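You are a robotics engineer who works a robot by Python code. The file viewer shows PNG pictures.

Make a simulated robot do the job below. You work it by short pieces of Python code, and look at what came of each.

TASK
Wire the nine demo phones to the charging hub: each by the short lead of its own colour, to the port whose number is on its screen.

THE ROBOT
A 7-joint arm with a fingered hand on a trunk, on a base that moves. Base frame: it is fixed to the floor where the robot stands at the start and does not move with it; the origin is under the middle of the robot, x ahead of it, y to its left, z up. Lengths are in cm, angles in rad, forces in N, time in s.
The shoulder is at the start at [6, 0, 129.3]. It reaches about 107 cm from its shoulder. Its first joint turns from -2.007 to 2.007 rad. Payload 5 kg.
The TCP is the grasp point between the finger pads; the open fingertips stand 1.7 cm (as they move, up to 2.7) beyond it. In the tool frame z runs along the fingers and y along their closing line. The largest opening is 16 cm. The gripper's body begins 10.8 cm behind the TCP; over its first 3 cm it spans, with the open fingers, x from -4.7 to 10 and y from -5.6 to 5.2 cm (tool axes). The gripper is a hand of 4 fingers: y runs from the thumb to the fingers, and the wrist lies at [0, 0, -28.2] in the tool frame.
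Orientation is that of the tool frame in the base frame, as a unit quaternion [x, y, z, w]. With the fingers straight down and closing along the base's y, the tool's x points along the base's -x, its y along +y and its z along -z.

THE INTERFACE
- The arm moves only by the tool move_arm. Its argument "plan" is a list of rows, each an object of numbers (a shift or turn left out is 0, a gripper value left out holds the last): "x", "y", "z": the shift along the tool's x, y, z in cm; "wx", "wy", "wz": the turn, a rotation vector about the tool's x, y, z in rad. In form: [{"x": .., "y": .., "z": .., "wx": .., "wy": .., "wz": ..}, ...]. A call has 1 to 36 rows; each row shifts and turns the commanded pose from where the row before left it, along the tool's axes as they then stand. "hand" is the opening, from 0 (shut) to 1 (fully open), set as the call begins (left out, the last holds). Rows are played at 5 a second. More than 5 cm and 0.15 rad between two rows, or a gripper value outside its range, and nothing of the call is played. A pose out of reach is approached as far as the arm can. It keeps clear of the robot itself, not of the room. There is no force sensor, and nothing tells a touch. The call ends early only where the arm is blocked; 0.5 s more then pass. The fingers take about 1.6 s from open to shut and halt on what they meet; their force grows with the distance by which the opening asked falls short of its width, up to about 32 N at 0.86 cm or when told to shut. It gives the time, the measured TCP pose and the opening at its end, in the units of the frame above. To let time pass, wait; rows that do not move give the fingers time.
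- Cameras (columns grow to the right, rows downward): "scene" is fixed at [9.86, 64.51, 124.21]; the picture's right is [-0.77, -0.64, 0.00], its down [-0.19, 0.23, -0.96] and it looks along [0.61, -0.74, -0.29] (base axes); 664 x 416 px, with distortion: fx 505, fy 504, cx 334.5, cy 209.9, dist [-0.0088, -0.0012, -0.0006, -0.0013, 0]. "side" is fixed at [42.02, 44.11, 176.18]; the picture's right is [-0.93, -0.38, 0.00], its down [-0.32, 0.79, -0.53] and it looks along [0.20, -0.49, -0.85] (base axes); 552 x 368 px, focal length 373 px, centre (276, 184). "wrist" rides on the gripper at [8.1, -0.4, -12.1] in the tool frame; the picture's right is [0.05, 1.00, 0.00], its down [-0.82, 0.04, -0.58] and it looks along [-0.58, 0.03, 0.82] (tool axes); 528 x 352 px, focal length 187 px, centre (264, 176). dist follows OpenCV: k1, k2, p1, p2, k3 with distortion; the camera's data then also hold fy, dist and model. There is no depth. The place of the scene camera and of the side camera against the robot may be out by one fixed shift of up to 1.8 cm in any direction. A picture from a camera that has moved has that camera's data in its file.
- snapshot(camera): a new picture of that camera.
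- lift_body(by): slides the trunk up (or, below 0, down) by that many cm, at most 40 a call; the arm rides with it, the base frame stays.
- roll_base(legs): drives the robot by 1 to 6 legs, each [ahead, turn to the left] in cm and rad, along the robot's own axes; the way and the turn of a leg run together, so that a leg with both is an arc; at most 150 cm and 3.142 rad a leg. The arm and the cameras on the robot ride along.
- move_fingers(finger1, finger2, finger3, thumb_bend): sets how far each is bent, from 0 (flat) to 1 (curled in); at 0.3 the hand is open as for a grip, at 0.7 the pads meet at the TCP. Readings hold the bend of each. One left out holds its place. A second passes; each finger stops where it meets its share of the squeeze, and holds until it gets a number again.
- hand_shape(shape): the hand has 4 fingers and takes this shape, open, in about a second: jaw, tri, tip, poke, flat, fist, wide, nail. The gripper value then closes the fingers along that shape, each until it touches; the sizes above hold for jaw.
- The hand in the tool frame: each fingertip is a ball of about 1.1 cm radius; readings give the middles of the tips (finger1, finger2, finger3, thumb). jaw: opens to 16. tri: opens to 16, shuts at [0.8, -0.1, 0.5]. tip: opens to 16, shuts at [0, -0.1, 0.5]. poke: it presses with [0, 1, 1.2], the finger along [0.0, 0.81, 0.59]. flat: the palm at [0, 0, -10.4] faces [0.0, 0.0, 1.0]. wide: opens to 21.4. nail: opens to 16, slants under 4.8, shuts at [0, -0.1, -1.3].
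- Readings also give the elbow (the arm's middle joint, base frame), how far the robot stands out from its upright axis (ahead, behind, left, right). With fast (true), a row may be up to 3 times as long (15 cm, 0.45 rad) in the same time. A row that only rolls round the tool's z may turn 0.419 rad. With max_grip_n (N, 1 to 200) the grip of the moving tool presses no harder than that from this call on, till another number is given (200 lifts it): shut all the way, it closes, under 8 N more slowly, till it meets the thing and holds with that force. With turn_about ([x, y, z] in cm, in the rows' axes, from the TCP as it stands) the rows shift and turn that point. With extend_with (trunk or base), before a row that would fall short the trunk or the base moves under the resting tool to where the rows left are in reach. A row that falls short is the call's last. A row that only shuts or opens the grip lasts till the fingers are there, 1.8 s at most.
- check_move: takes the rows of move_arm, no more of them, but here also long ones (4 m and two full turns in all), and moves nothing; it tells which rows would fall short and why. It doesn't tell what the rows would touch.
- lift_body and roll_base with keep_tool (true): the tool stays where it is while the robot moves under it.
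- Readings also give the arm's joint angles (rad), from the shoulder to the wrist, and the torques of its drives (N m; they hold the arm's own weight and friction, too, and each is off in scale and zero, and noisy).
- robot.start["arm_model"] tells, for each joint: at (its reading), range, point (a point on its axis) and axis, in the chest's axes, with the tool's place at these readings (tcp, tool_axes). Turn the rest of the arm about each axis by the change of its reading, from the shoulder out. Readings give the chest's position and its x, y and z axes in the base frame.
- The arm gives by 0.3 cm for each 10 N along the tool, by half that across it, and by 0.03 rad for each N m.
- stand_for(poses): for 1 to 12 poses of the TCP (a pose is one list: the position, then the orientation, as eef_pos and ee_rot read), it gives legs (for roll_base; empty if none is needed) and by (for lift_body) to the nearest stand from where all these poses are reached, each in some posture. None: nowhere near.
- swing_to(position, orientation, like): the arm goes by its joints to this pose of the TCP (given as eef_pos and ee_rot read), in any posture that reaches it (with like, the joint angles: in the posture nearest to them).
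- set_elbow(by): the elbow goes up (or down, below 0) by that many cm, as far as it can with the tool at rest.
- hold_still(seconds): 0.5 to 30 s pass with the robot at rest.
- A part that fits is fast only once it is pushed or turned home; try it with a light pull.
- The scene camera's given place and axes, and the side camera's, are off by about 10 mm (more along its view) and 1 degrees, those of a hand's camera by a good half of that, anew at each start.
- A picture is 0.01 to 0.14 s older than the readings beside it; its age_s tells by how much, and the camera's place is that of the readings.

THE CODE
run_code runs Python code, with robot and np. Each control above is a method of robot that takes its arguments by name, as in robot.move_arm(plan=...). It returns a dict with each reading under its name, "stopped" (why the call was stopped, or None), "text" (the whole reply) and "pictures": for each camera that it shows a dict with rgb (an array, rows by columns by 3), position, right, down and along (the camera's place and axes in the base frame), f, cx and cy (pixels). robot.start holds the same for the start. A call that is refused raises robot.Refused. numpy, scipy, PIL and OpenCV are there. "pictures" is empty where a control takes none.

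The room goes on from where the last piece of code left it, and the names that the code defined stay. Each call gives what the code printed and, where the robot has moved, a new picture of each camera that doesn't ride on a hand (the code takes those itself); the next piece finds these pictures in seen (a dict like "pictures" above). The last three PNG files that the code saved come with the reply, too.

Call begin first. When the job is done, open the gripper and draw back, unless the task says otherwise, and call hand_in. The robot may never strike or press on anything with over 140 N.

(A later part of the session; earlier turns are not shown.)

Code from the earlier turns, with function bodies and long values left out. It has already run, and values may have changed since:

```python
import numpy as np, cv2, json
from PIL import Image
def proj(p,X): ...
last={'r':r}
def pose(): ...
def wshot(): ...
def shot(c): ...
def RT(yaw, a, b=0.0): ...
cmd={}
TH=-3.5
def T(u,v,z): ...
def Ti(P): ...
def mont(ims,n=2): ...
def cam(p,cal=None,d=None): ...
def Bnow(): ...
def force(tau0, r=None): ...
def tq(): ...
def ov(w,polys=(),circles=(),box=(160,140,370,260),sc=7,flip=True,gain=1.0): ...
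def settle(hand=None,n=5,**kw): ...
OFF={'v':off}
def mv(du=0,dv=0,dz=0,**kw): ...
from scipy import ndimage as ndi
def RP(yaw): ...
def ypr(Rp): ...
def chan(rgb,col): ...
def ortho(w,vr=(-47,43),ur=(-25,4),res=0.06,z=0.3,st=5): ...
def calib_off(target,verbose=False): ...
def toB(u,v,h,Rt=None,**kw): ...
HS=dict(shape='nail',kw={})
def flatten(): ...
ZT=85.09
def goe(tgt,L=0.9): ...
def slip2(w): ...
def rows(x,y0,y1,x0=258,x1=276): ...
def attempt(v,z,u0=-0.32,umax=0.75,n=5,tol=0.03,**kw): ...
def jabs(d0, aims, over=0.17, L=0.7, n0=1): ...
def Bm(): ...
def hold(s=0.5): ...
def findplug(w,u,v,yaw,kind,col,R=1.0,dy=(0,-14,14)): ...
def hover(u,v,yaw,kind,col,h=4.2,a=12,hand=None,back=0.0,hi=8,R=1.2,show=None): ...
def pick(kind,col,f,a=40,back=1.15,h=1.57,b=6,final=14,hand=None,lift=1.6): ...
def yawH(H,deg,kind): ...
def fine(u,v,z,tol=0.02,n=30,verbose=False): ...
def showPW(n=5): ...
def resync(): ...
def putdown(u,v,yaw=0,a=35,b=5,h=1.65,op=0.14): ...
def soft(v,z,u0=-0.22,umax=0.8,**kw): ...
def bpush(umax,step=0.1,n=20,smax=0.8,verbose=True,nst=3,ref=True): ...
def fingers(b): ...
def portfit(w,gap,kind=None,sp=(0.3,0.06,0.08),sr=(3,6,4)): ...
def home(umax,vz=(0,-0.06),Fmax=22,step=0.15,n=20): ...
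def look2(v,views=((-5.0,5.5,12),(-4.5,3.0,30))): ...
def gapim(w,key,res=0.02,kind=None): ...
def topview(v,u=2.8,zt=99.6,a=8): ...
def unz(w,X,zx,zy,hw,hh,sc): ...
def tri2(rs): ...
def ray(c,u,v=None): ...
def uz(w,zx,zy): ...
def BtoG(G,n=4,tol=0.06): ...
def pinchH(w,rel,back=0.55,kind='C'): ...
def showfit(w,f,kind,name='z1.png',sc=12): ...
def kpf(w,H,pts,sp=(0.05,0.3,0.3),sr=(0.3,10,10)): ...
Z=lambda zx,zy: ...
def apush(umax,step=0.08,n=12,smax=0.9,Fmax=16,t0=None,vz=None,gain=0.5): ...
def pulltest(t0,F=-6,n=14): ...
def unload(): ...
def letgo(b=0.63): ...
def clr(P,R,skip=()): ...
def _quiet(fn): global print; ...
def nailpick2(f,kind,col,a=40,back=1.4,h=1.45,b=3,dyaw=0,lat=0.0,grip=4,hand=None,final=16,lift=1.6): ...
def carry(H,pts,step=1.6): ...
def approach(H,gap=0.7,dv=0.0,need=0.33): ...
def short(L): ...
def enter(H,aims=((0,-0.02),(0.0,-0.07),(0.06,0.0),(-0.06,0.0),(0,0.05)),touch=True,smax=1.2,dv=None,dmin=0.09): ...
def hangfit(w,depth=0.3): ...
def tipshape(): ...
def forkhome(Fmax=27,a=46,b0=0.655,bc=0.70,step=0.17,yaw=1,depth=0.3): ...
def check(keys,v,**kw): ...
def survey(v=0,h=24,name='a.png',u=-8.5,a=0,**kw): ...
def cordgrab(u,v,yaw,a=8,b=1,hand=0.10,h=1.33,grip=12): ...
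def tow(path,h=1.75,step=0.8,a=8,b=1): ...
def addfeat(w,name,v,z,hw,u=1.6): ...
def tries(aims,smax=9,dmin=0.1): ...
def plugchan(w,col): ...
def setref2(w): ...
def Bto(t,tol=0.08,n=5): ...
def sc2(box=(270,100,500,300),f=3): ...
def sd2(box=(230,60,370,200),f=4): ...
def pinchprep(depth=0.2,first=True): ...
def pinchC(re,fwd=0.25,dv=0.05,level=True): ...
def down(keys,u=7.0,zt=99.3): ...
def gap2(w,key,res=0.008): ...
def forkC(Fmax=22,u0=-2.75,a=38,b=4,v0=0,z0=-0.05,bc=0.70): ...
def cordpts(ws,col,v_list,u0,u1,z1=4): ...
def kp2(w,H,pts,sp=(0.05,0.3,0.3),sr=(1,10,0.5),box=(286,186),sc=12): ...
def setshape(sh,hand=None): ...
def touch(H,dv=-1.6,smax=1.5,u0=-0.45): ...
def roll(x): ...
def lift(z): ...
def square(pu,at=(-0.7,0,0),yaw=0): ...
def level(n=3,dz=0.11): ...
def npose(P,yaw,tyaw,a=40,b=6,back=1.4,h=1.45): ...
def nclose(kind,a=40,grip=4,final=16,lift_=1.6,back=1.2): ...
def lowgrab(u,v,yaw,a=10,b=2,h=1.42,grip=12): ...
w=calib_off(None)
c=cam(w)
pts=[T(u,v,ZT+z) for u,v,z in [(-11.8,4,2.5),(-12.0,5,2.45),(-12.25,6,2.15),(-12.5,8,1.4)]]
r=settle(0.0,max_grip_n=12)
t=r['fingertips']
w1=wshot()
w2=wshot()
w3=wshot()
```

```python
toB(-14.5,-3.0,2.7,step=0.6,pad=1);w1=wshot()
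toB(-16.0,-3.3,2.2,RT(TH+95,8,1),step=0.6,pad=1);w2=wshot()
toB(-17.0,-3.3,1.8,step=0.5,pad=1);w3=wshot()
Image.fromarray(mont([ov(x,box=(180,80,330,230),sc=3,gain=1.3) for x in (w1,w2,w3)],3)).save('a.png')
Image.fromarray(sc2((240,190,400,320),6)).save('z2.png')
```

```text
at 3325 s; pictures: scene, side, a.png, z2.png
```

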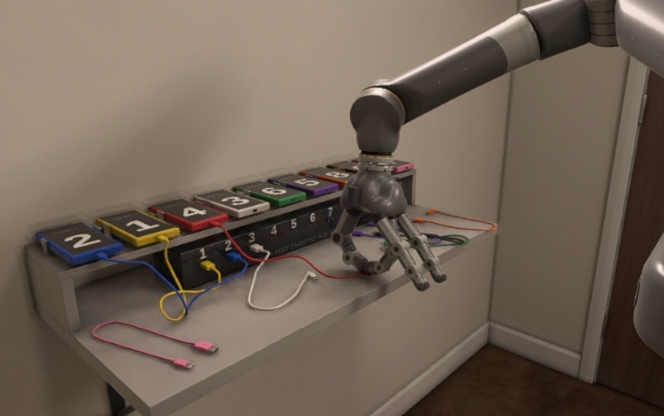

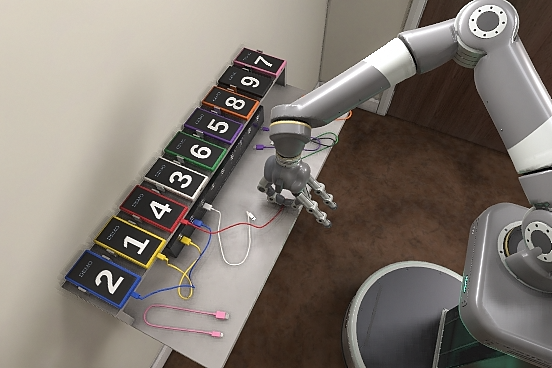

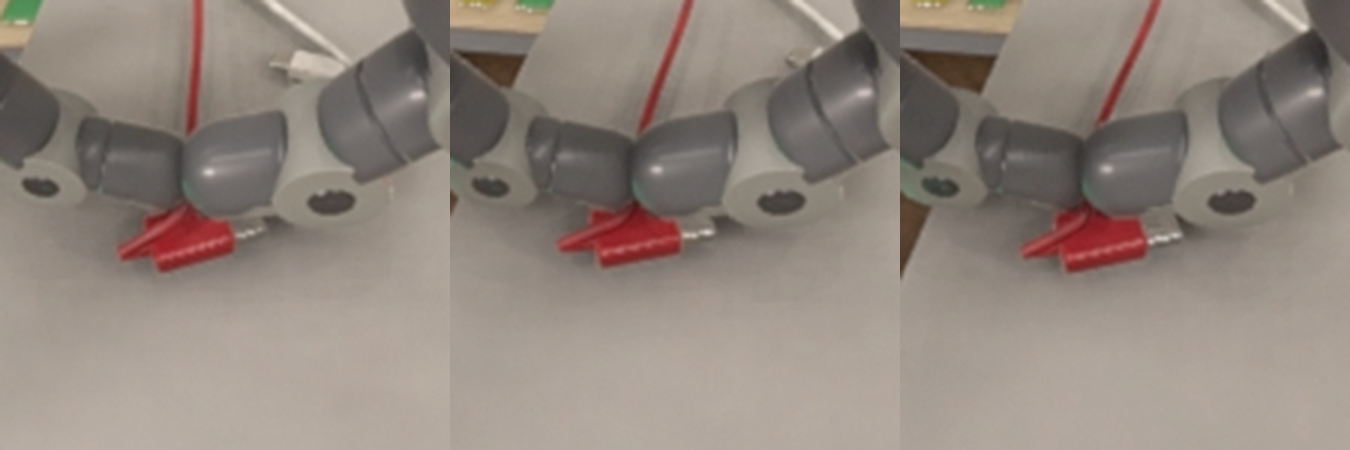

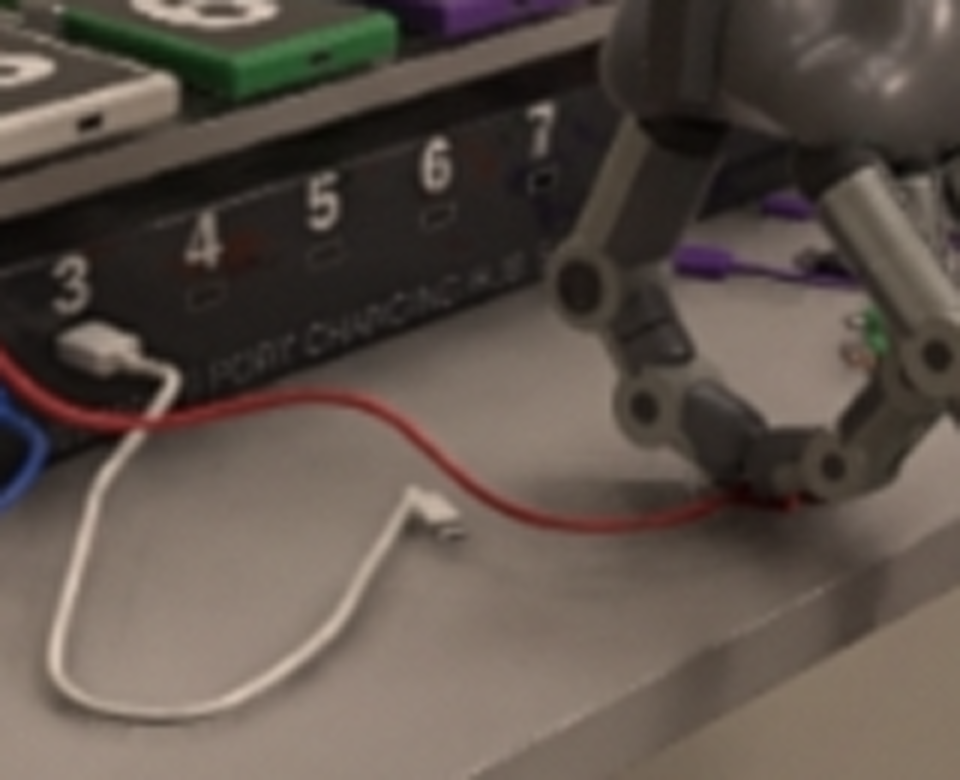

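```python
toB(-17,-3.3,5.0,step=0.8,pad=1);w1=wshot()
toB(-17,-3.3,7.5,step=1,pad=1);w2=wshot()
toB(-11.5,-7,7.5,step=1.2,pad=1);w3=wshot()
Image.fromarray(mont([ov(x,box=(180,80,330,230),sc=3,gain=1.3) for x in (w1,w2,w3)],3)).save('a.png')
Image.fromarray(sc2((240,170,400,300),6)).save('z2.png')
```

```text
at 3329 s; pictures: scene, side, a.png, z2.png
```

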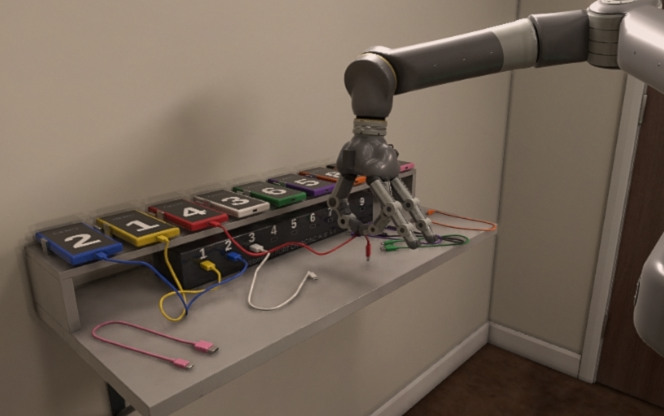

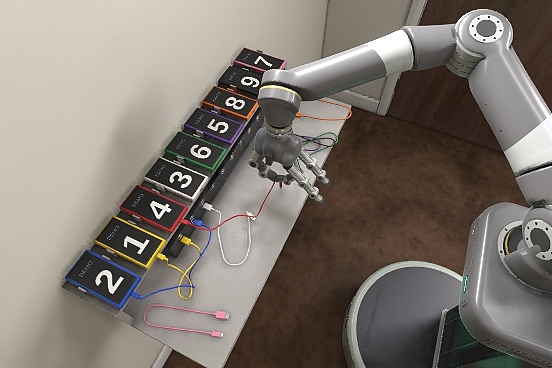

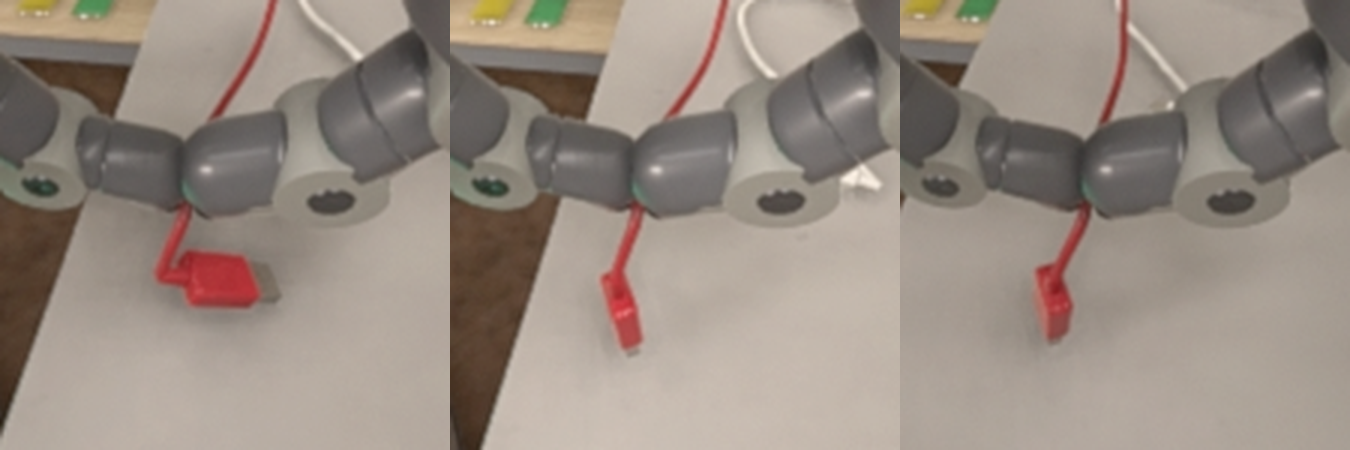

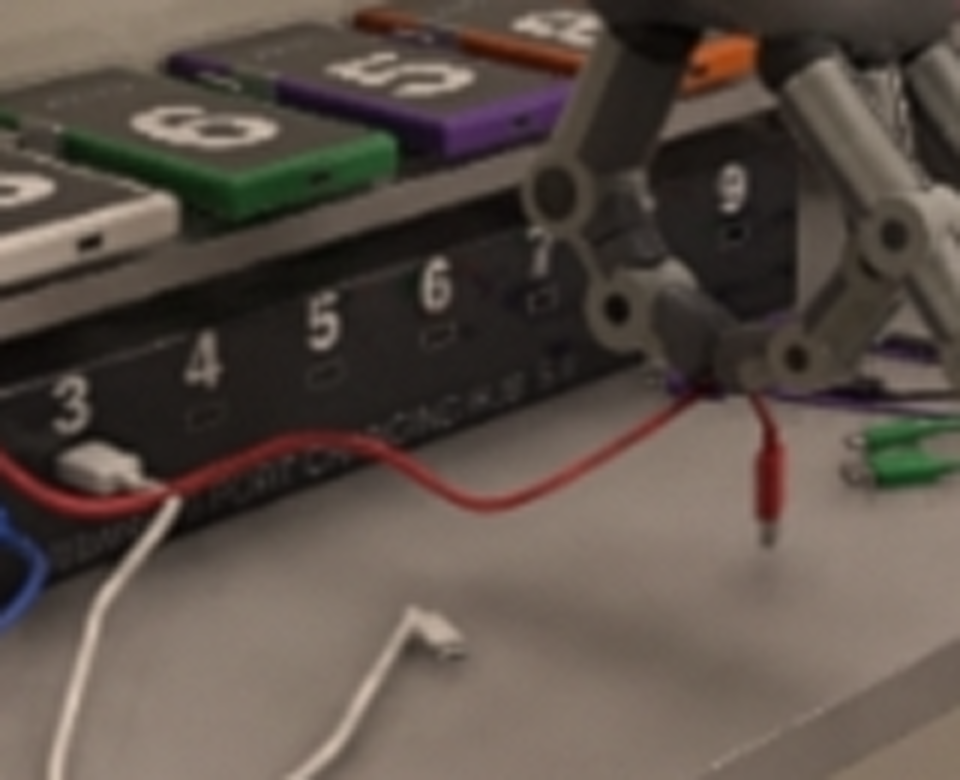

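```python
o=[]
for u,v,h in [(-12.7,-6.0,6.0),(-14.2,-4.7,4.6),(-15.6,-3.3,3.2),(-16.8,-1.6,1.9)]:
    toB(u,v,h,step=0.6,pad=1);o.append(wshot())
Image.fromarray(mont([ov(x,box=(190,70,310,210),sc=3,gain=1.3) for x in o],4)).save('a.png')
Image.fromarray(sc2((240,190,400,320),6)).save('z2.png')
```

```text
at 3334 s; pictures: scene, side, a.png, z2.png
```

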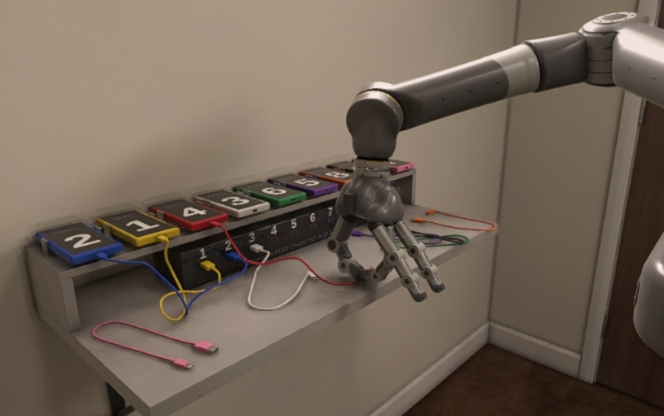

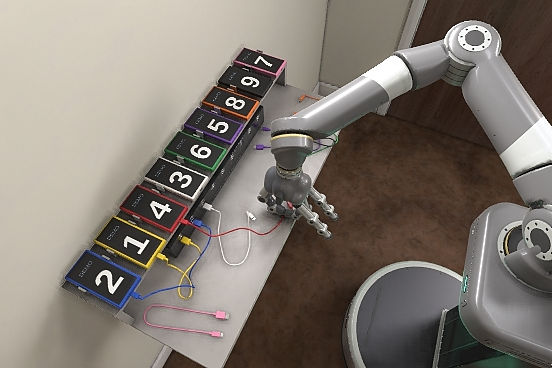

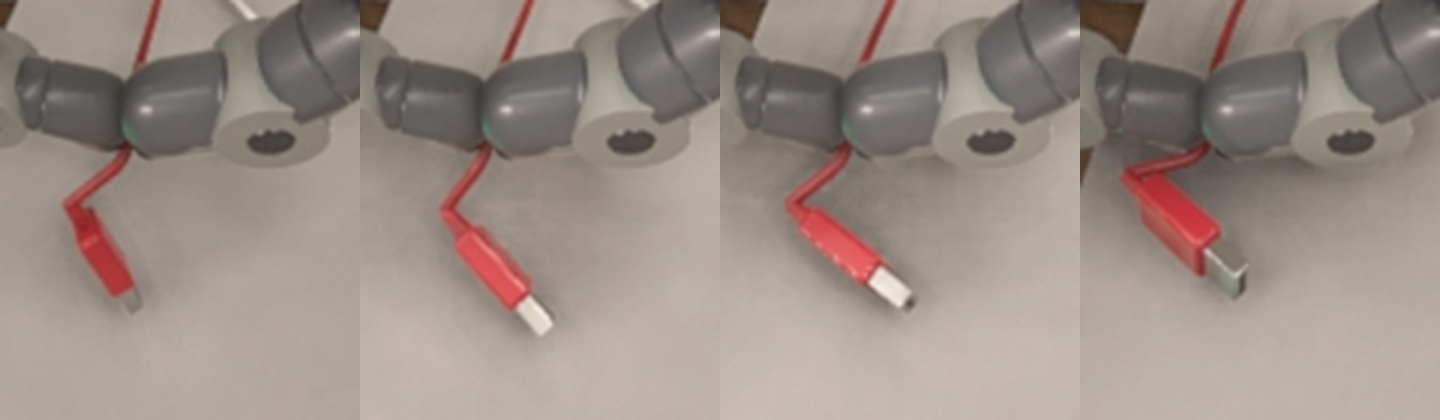

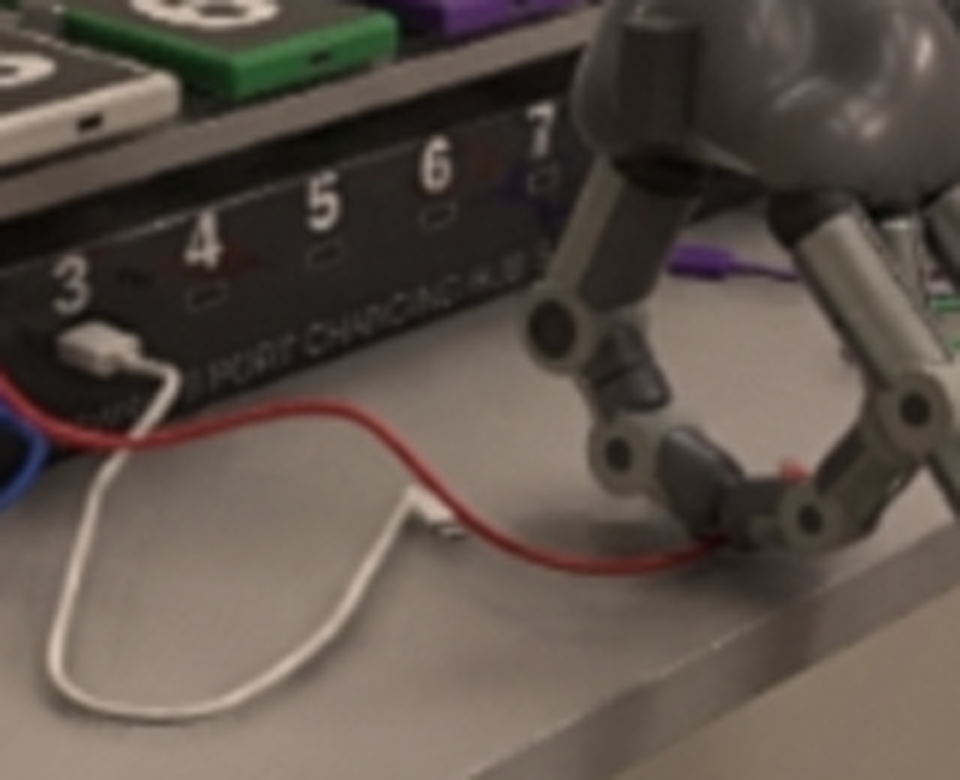

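```python
toB(-16.0,-1.6,2.2,step=0.5,pad=1)
settle(0.08,max_grip_n=14);flatten();w1=wshot()
toB(-15.5,2.0,4.0,RT(TH+80,8,1),step=0.8,pad=1);hold();w2=calib_off(None)
toB(-15.5,-1.0,6.5,step=1,pad=1);hold();w3=calib_off(None)
Image.fromarray(mont([ov(x,box=(170,70,340,230),sc=3,gain=1.3) for x in (w1,w2,w3)],3)).save('a.png')
print(cordpts([w2,w3],'red',[-2,-1,0,1,2,3,4,5,6],-19,-10))
Image.fromarray(ortho(w3,vr=(-10,10),ur=(-22,-6),res=0.025,st=2)).save('z1.png')
```

```text
idle [3.04, 12.57, -1.66] [-2.97, 12.57, -1.59]
[(np.float64(-18.24), -2, np.float64(0.0)), (np.float64(-16.72), -1, np.float64(1.76)), (np.float64(-16.52), 0, np.float64(0.56)), (np.float64(-16.08), 1, np.float64(1.28)), (np.float64(-15.92), 2, np.float64(0.0)), (np.float64(-15.52), 3, np.float64(0.44)), (np.float64(-15.28), 4, np.float64(0.0)), (np.float64(-14.76), 5, np.float64(3.96)), (np.float64(-14.52), 6, np.float64(3.68))]
at 3342 s; pictures: scene, side, a.png, z1.png
```

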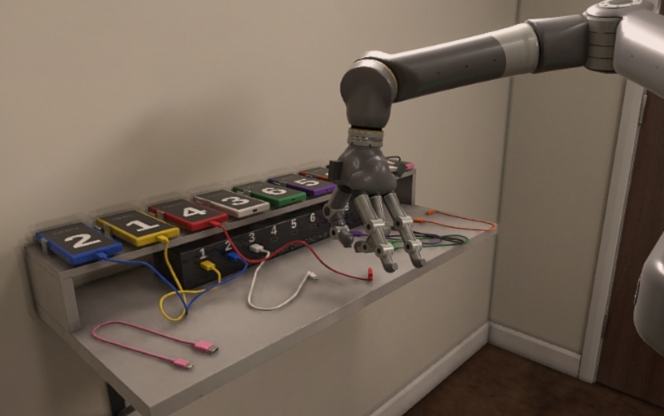

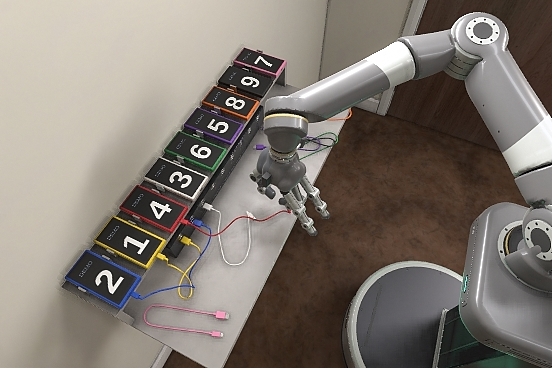

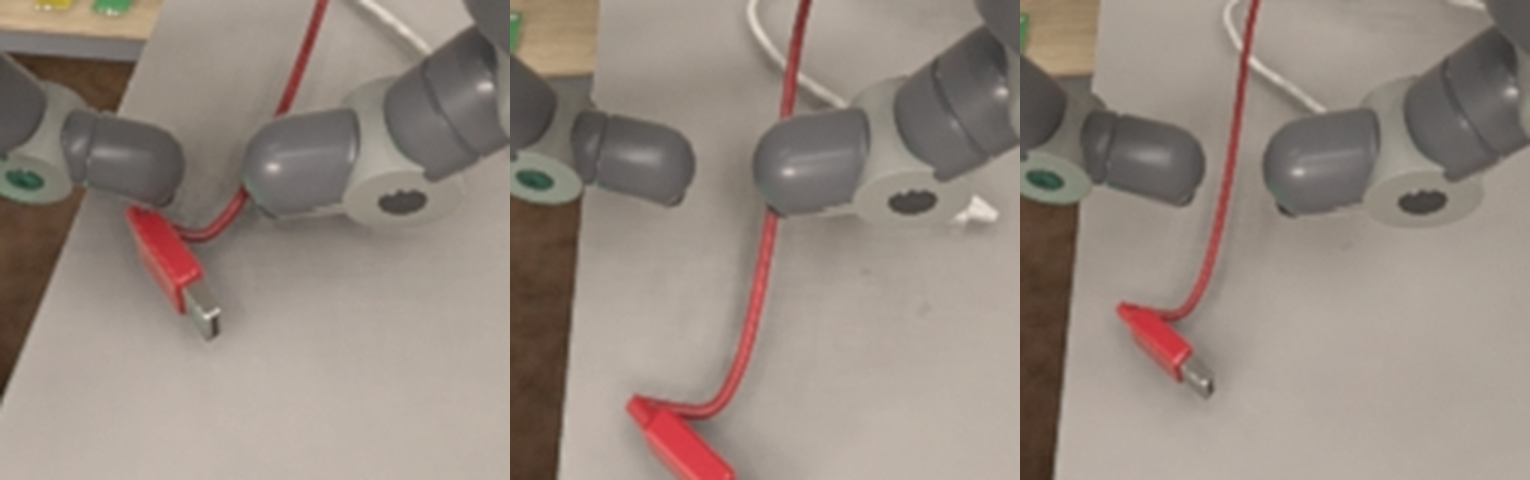

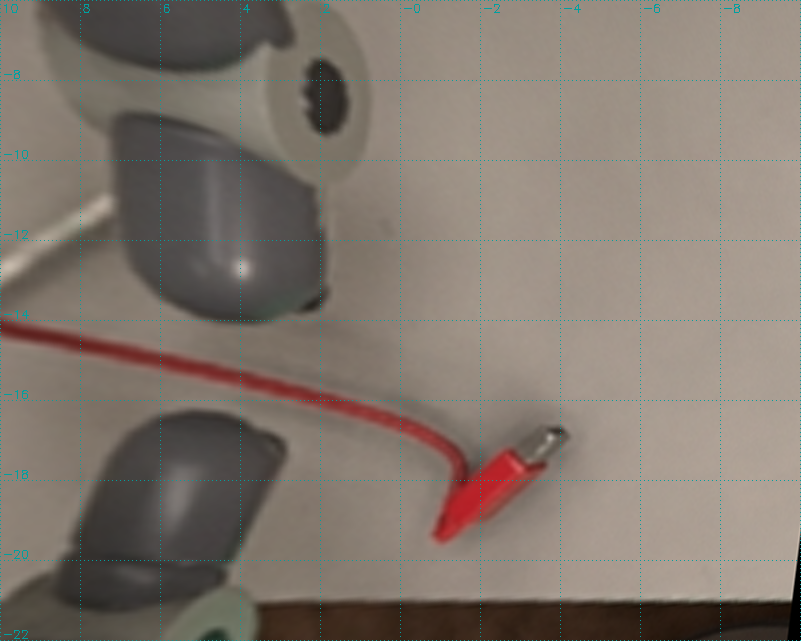

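```python
s=shot('scene')
Image.fromarray(cv2.resize(s['rgb'][220:310,240:400],None,fx=7,fy=7,interpolation=cv2.INTER_CUBIC)).save('z2.png')
ch=ndi.gaussian_filter(chan(s['rgb'],'red'),0.6);chw=ndi.gaussian_filter(chan(w3['rgb'],'red'),0.6)
for v in [-1,0,1,2,3,4,5,6,7]:
    U,Z=np.meshgrid(np.arange(-18,-10,0.05),np.arange(-0.6,5,0.05));X=np.array([T(u,v,ZT+z) for u,z in zip(U.ravel(),Z.ravel())])
    S=ndi.map_coordinates(ch,(proj(s,X)-0.5).T[::-1],order=1)/ch.max()+ndi.map_coordinates(chw,(proj(cam(w3),X)-0.5).T[::-1],order=1,mode='nearest')/chw.max();i=np.argmax(S);print(v,round(U.ravel()[i],2),round(Z.ravel()[i],2))
```

```text
-1 -16.55 2.1
0 -16.1 2.65
1 -15.75 3.25
2 -15.4 4.05
3 -15.9 -0.4
4 -15.6 -0.6
5 -15.35 -0.15
6 -15.15 -0.3
7 -14.9 -0.6
at 3342 s; pictures: z2.png
```

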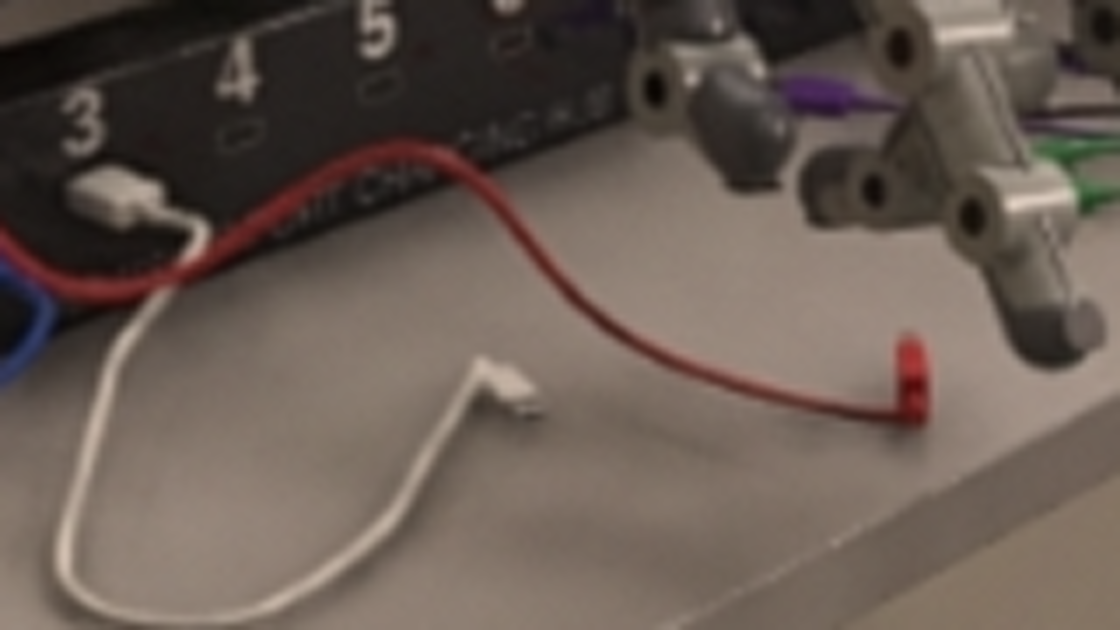

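```python
toB(-18.0,-4.0,7.5,step=1.5,pad=1);hold();Wa=calib_off(None)
toB(-13.0,-4.0,7.5,step=1.5,pad=1);hold();Wb=calib_off(None)
Wa['d']=None;Wb['d']=None
print([tuple(float(x) for x in p) for p in cordpts([Wa,Wb],'red',[-1,0,1,2,3,4,5],-19,-10,6)])
Image.fromarray(mont([ov(x,box=(170,70,340,230),sc=3,gain=1.3) for x in (Wa,Wb)],2)).save('a.png')
```

```text
[(-18.92, -1.0, 0.0), (-16.64, 0.0, 0.44), (-16.56, 1.0, 0.0), (-15.52, 2.0, 5.96), (-15.32, 3.0, 5.96), (-15.12, 4.0, 3.04), (-14.76, 5.0, 4.44)]
at 3346 s; pictures: scene, side, a.png
```

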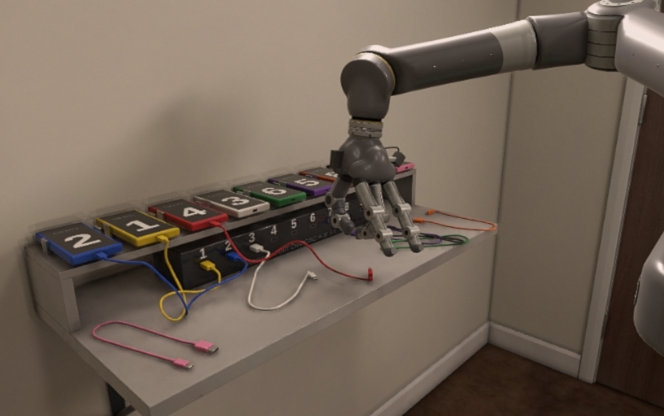

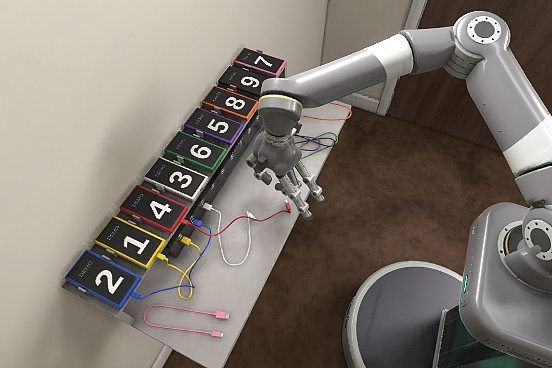

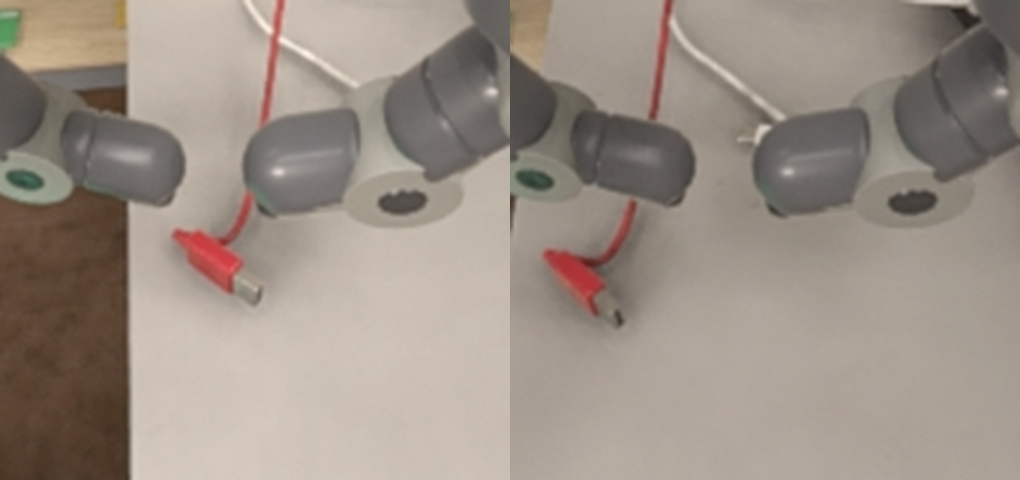

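```python
toB(-15.6,2.3,6.0,RT(TH+78,8,1),step=1.5,pad=1);calib_off(None)
toB(-15.6,2.3,2.9,step=0.7,pad=1);w0=calib_off(None)
settle(0.0,max_grip_n=5,n=8);r=settle(0.0,max_grip_n=12);flatten();w2=wshot();t=r['fingertips'];print('gap %.2f'%(t[1][1]-t[3][1]-1.6))
toB(-15.6,1.5,6,step=0.8,pad=1);w3=wshot()
Image.fromarray(mont([ov(x,box=(200,70,330,230),sc=3,gain=1.3) for x in (w0,w2,w3)],3)).save('a.png')
Image.fromarray(sc2((240,190,400,320),6)).save('z2.png')
```

```text
idle [3.02, 12.5, -1.66] [-3.01, 12.49, -1.49]
gap 0.15
at 3358 s; pictures: scene, side, a.png, z2.png
```

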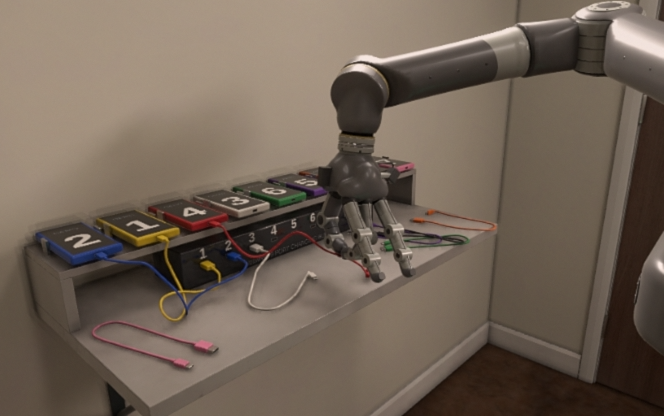

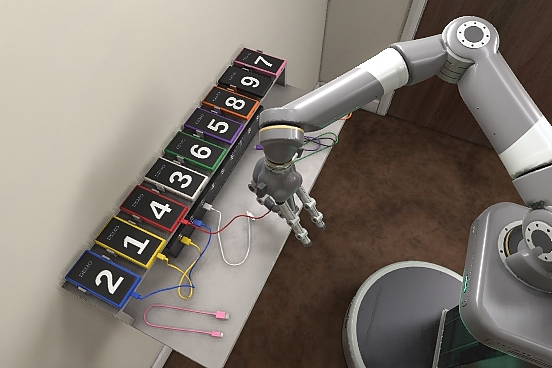

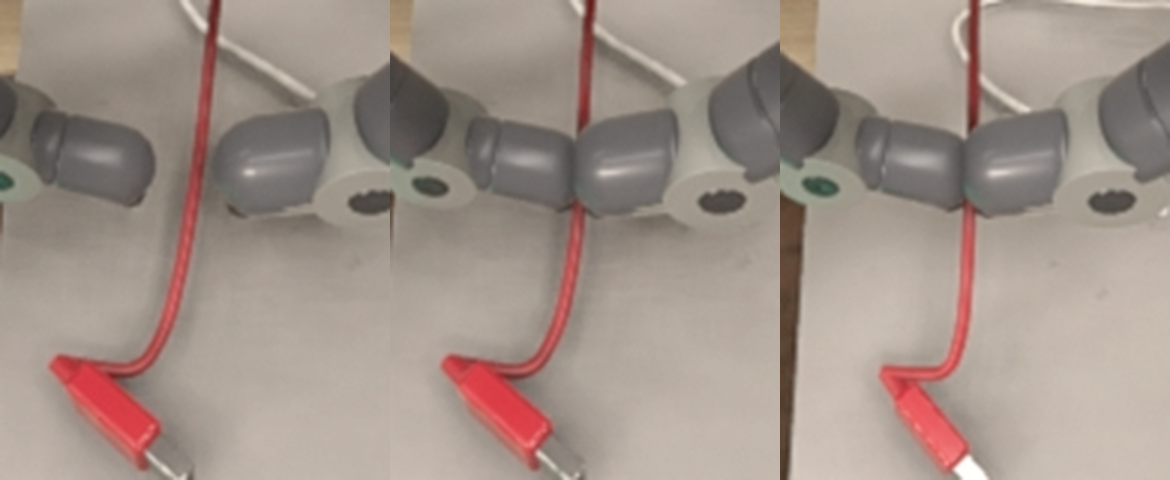

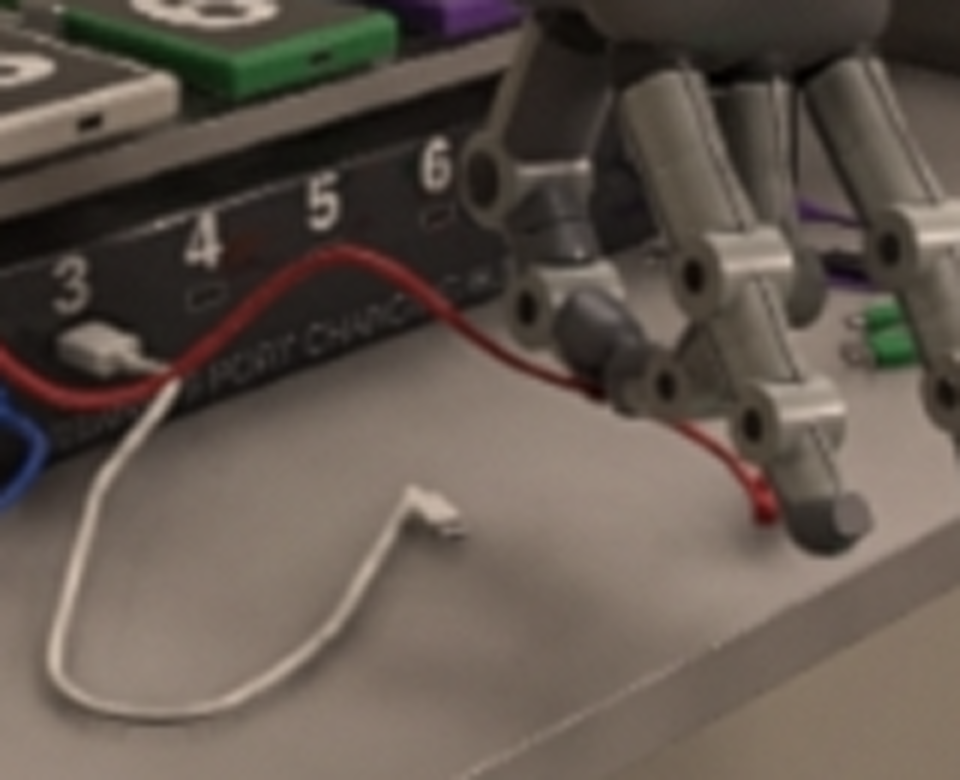

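```python
toB(-14.5,0.5,11,step=1,pad=1);w1=wshot()
toB(-12,0,15,step=1,pad=1);w2=wshot()
toB(-7.5,0,15,RT(TH+90,8,1),step=1,pad=2);w3=wshot()
Image.fromarray(mont([ov(x,box=(190,50,330,210),sc=3,gain=1.3) for x in (w1,w2,w3)],3)).save('a.png')
Image.fromarray(sc2((220,150,400,300),5)).save('z2.png')
```

```text
at 3363 s; pictures: scene, side, a.png, z2.png
```

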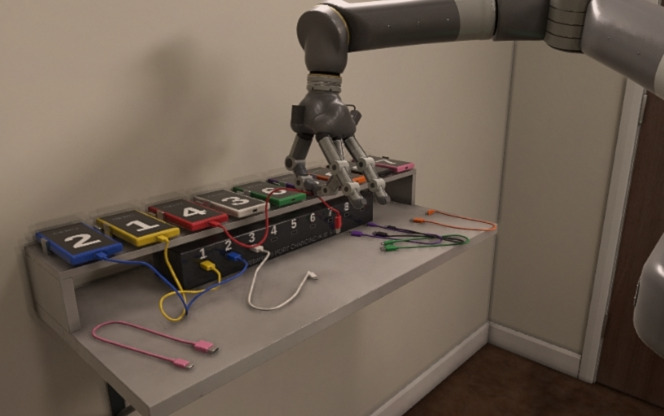

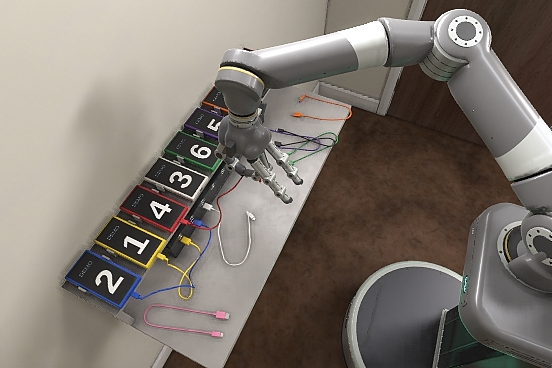

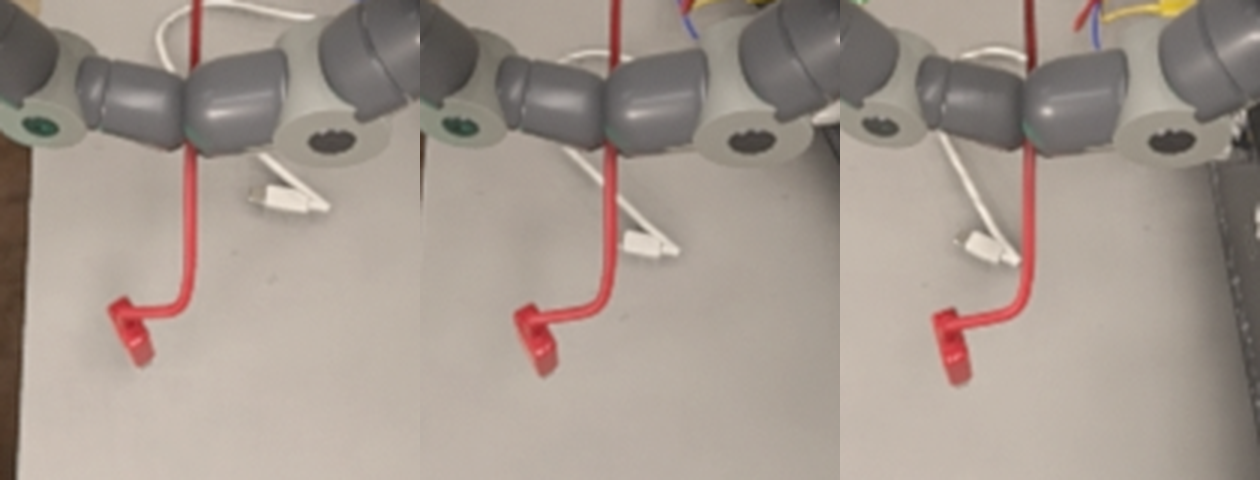

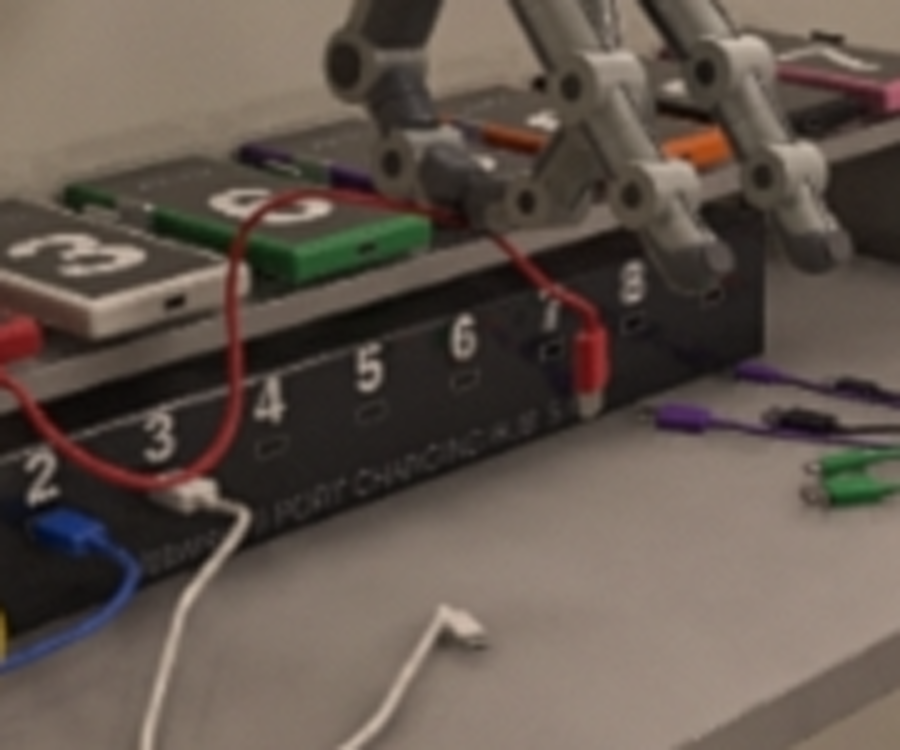

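```python
P0=np.array([-1.6,16.3,11.8]);dd=np.array([-0.33,-0.944,0.0]);o=[]
def at(D,**kw):
    q=P0+dd*D;toB(q[0],q[1],q[2],RT(TH+71,8,1),**kw)
toB(-9.5,-3,14,RT(TH+75,8,1),step=1.2);at(23,step=1,pad=1)
settle(0.0,max_grip_n=2);flatten();t0=tq();o.append(wshot());sc_=[sc2((200,170,400,290),3)]
for D in (24,25,26):
    at(D,step=0.5,pad=1);o.append(wshot());print(D,force(t0).round(1),last['r']['fingertips'][1][1]-last['r']['fingertips'][3][1]-1.6);sc_.append(sc2((200,170,400,290),3))
Image.fromarray(mont([ov(x,box=(210,60,320,210),sc=3,gain=1.3) for x in o],4)).save('a.png')
Image.fromarray(mont(sc_,2)).save('z2.png')
```

```text
idle [2.98, 12.17, -1.32] [-2.97, 12.51, -1.49]
24 [-1.2 -0.1  1.2] 0.3699999999999999
25 [ 0.8  0.4 -1.2] 0.3699999999999999
26 [-0.5 -0.   0.3] 0.3699999999999999
at 3374 s; pictures: scene, side, a.png, z2.png
```

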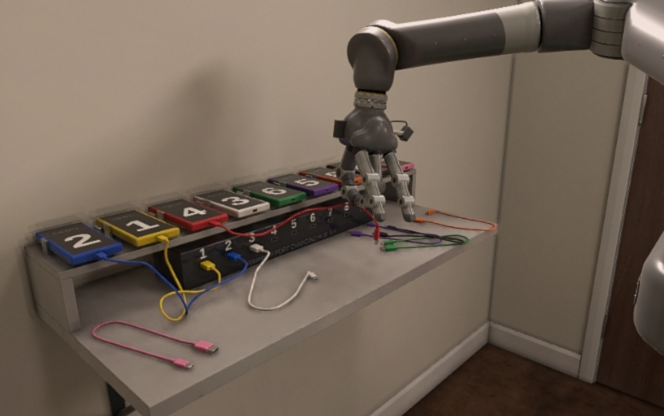

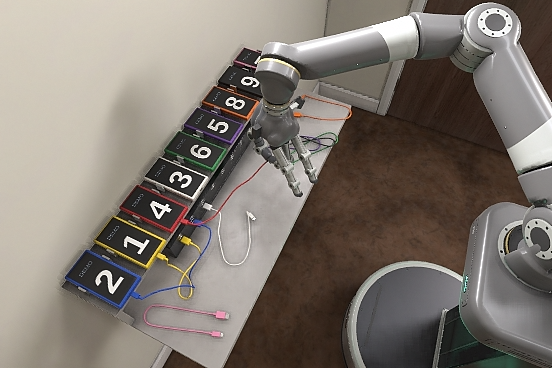

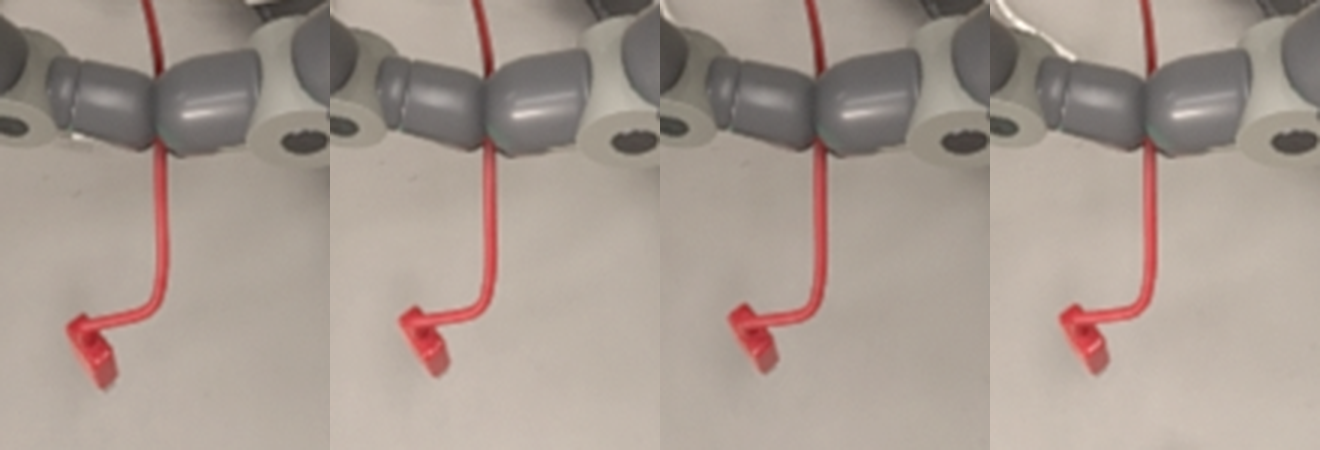

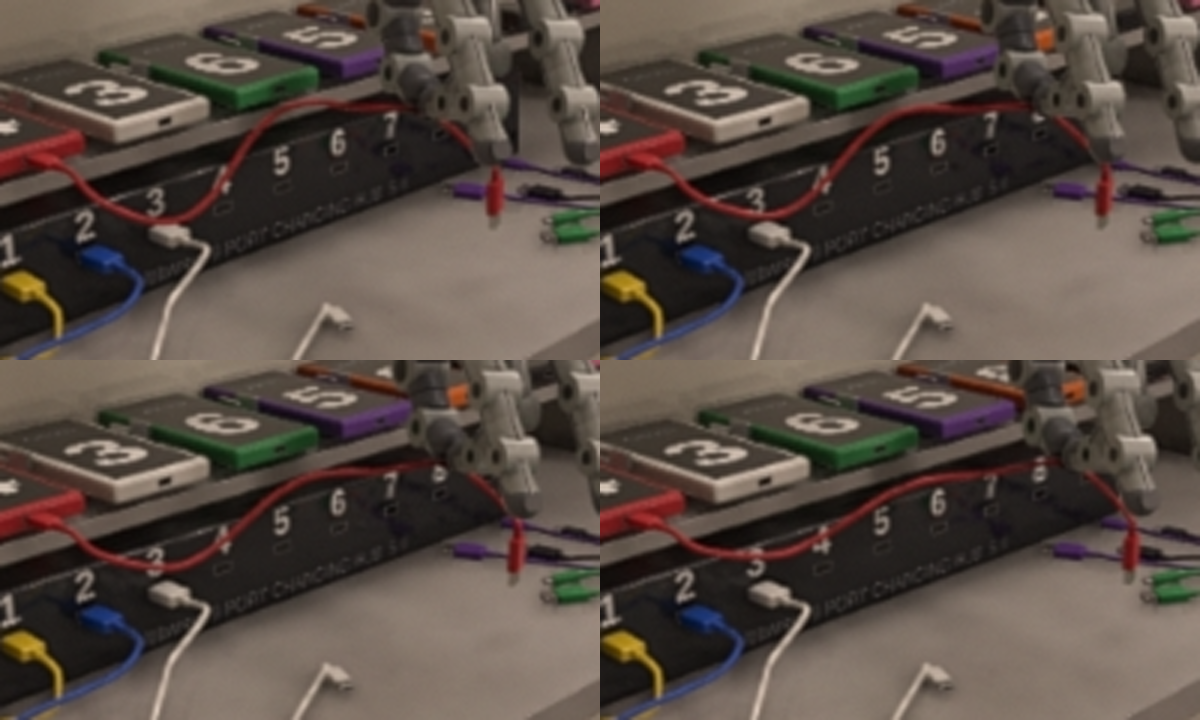

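```python
settle(0.0,max_grip_n=1.2);flatten();t0=tq();o=[];sc_=[]
for D in (26.6,27.2,27.7,28.2,28.7,29.2):
    at(D,step=0.3,pad=1);o.append(wshot());F=force(t0);print(D,F.round(1),round(last['r']['fingertips'][1][1]-last['r']['fingertips'][3][1]-1.6,2));sc_.append(sc2((200,180,400,260),3))
    if F[1]<-3.5: break
Image.fromarray(mont([ov(x,box=(220,60,300,210),sc=3,gain=1.3) for x in o],len(o))).save('a.png')
Image.fromarray(mont(sc_,2)).save('z2.png')
```

```text
idle [3.01, 9.68, 0.64] [-3.02, 12.53, -1.5]
26.6 [ 0.6 -0.5 -1. ] 0.37
27.2 [-0.9 -0.5 -0.2] 0.37
27.7 [-2.3 -2.3  0.3] 0.37
28.2 [-0.9 -3.2 -0.9] 0.37
28.7 [-1.4 -4.8 -0.8] 0.42
at 3387 s; pictures: scene, side, a.png, z2.png
```

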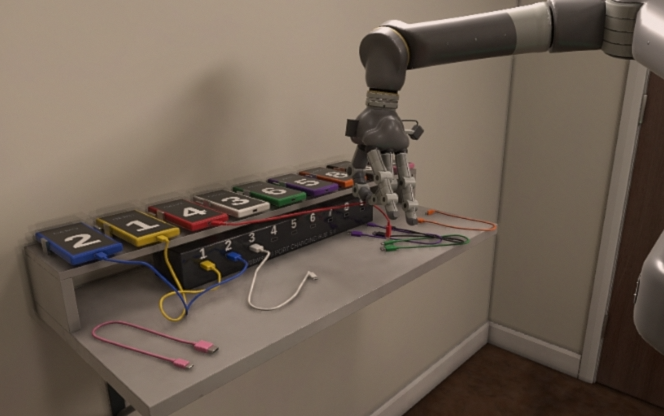

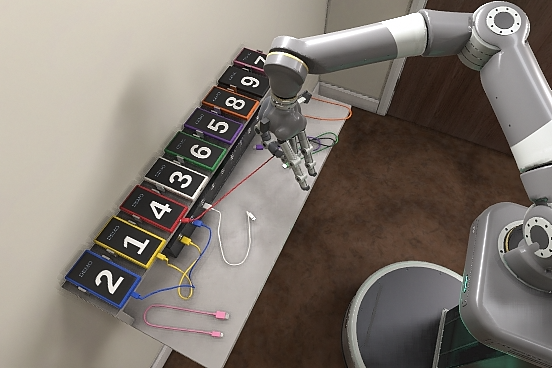

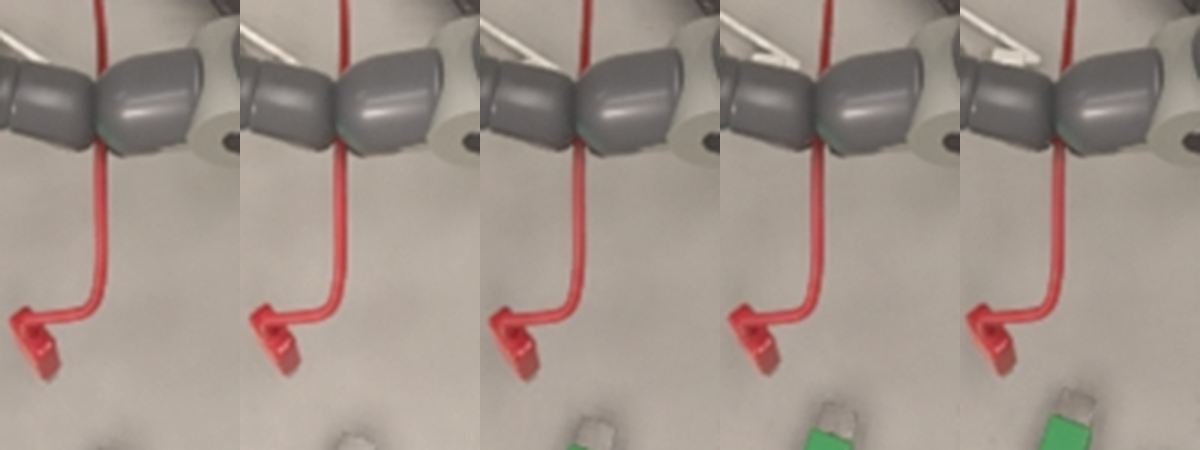

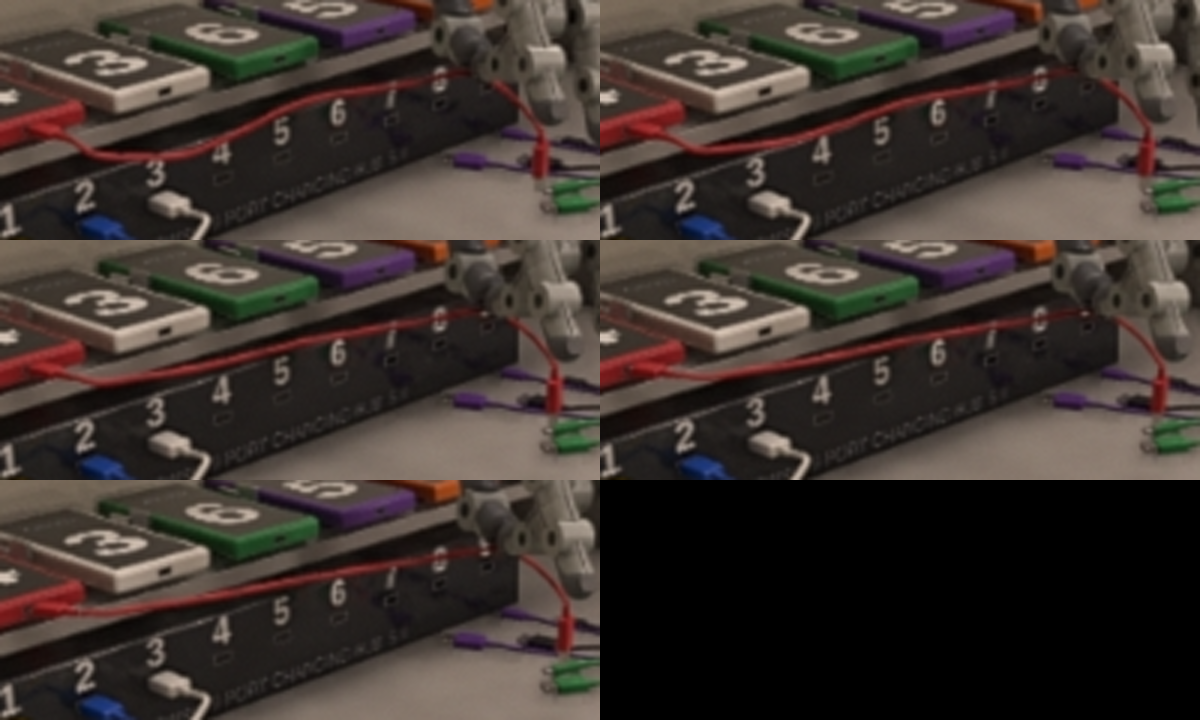

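```python
o=[sc2((190,200,260,240),10)]
at(27,step=0.4,pad=1);o.append(sc2((190,200,260,240),10));at(24,step=0.7,pad=1);settle(0.0,max_grip_n=10);flatten();o.append(sc2((190,200,260,240),10))
o.append(cv2.resize(shot('side')['rgb'][200:240,160:230],None,fx=10,fy=10,interpolation=cv2.INTER_CUBIC))
Image.fromarray(mont(o,2)).save('z2.png')
```

```text
idle [3.0, 12.35, -1.43] [-3.08, 12.58, -1.67]
at 3396 s; pictures: scene, side, z2.png
```

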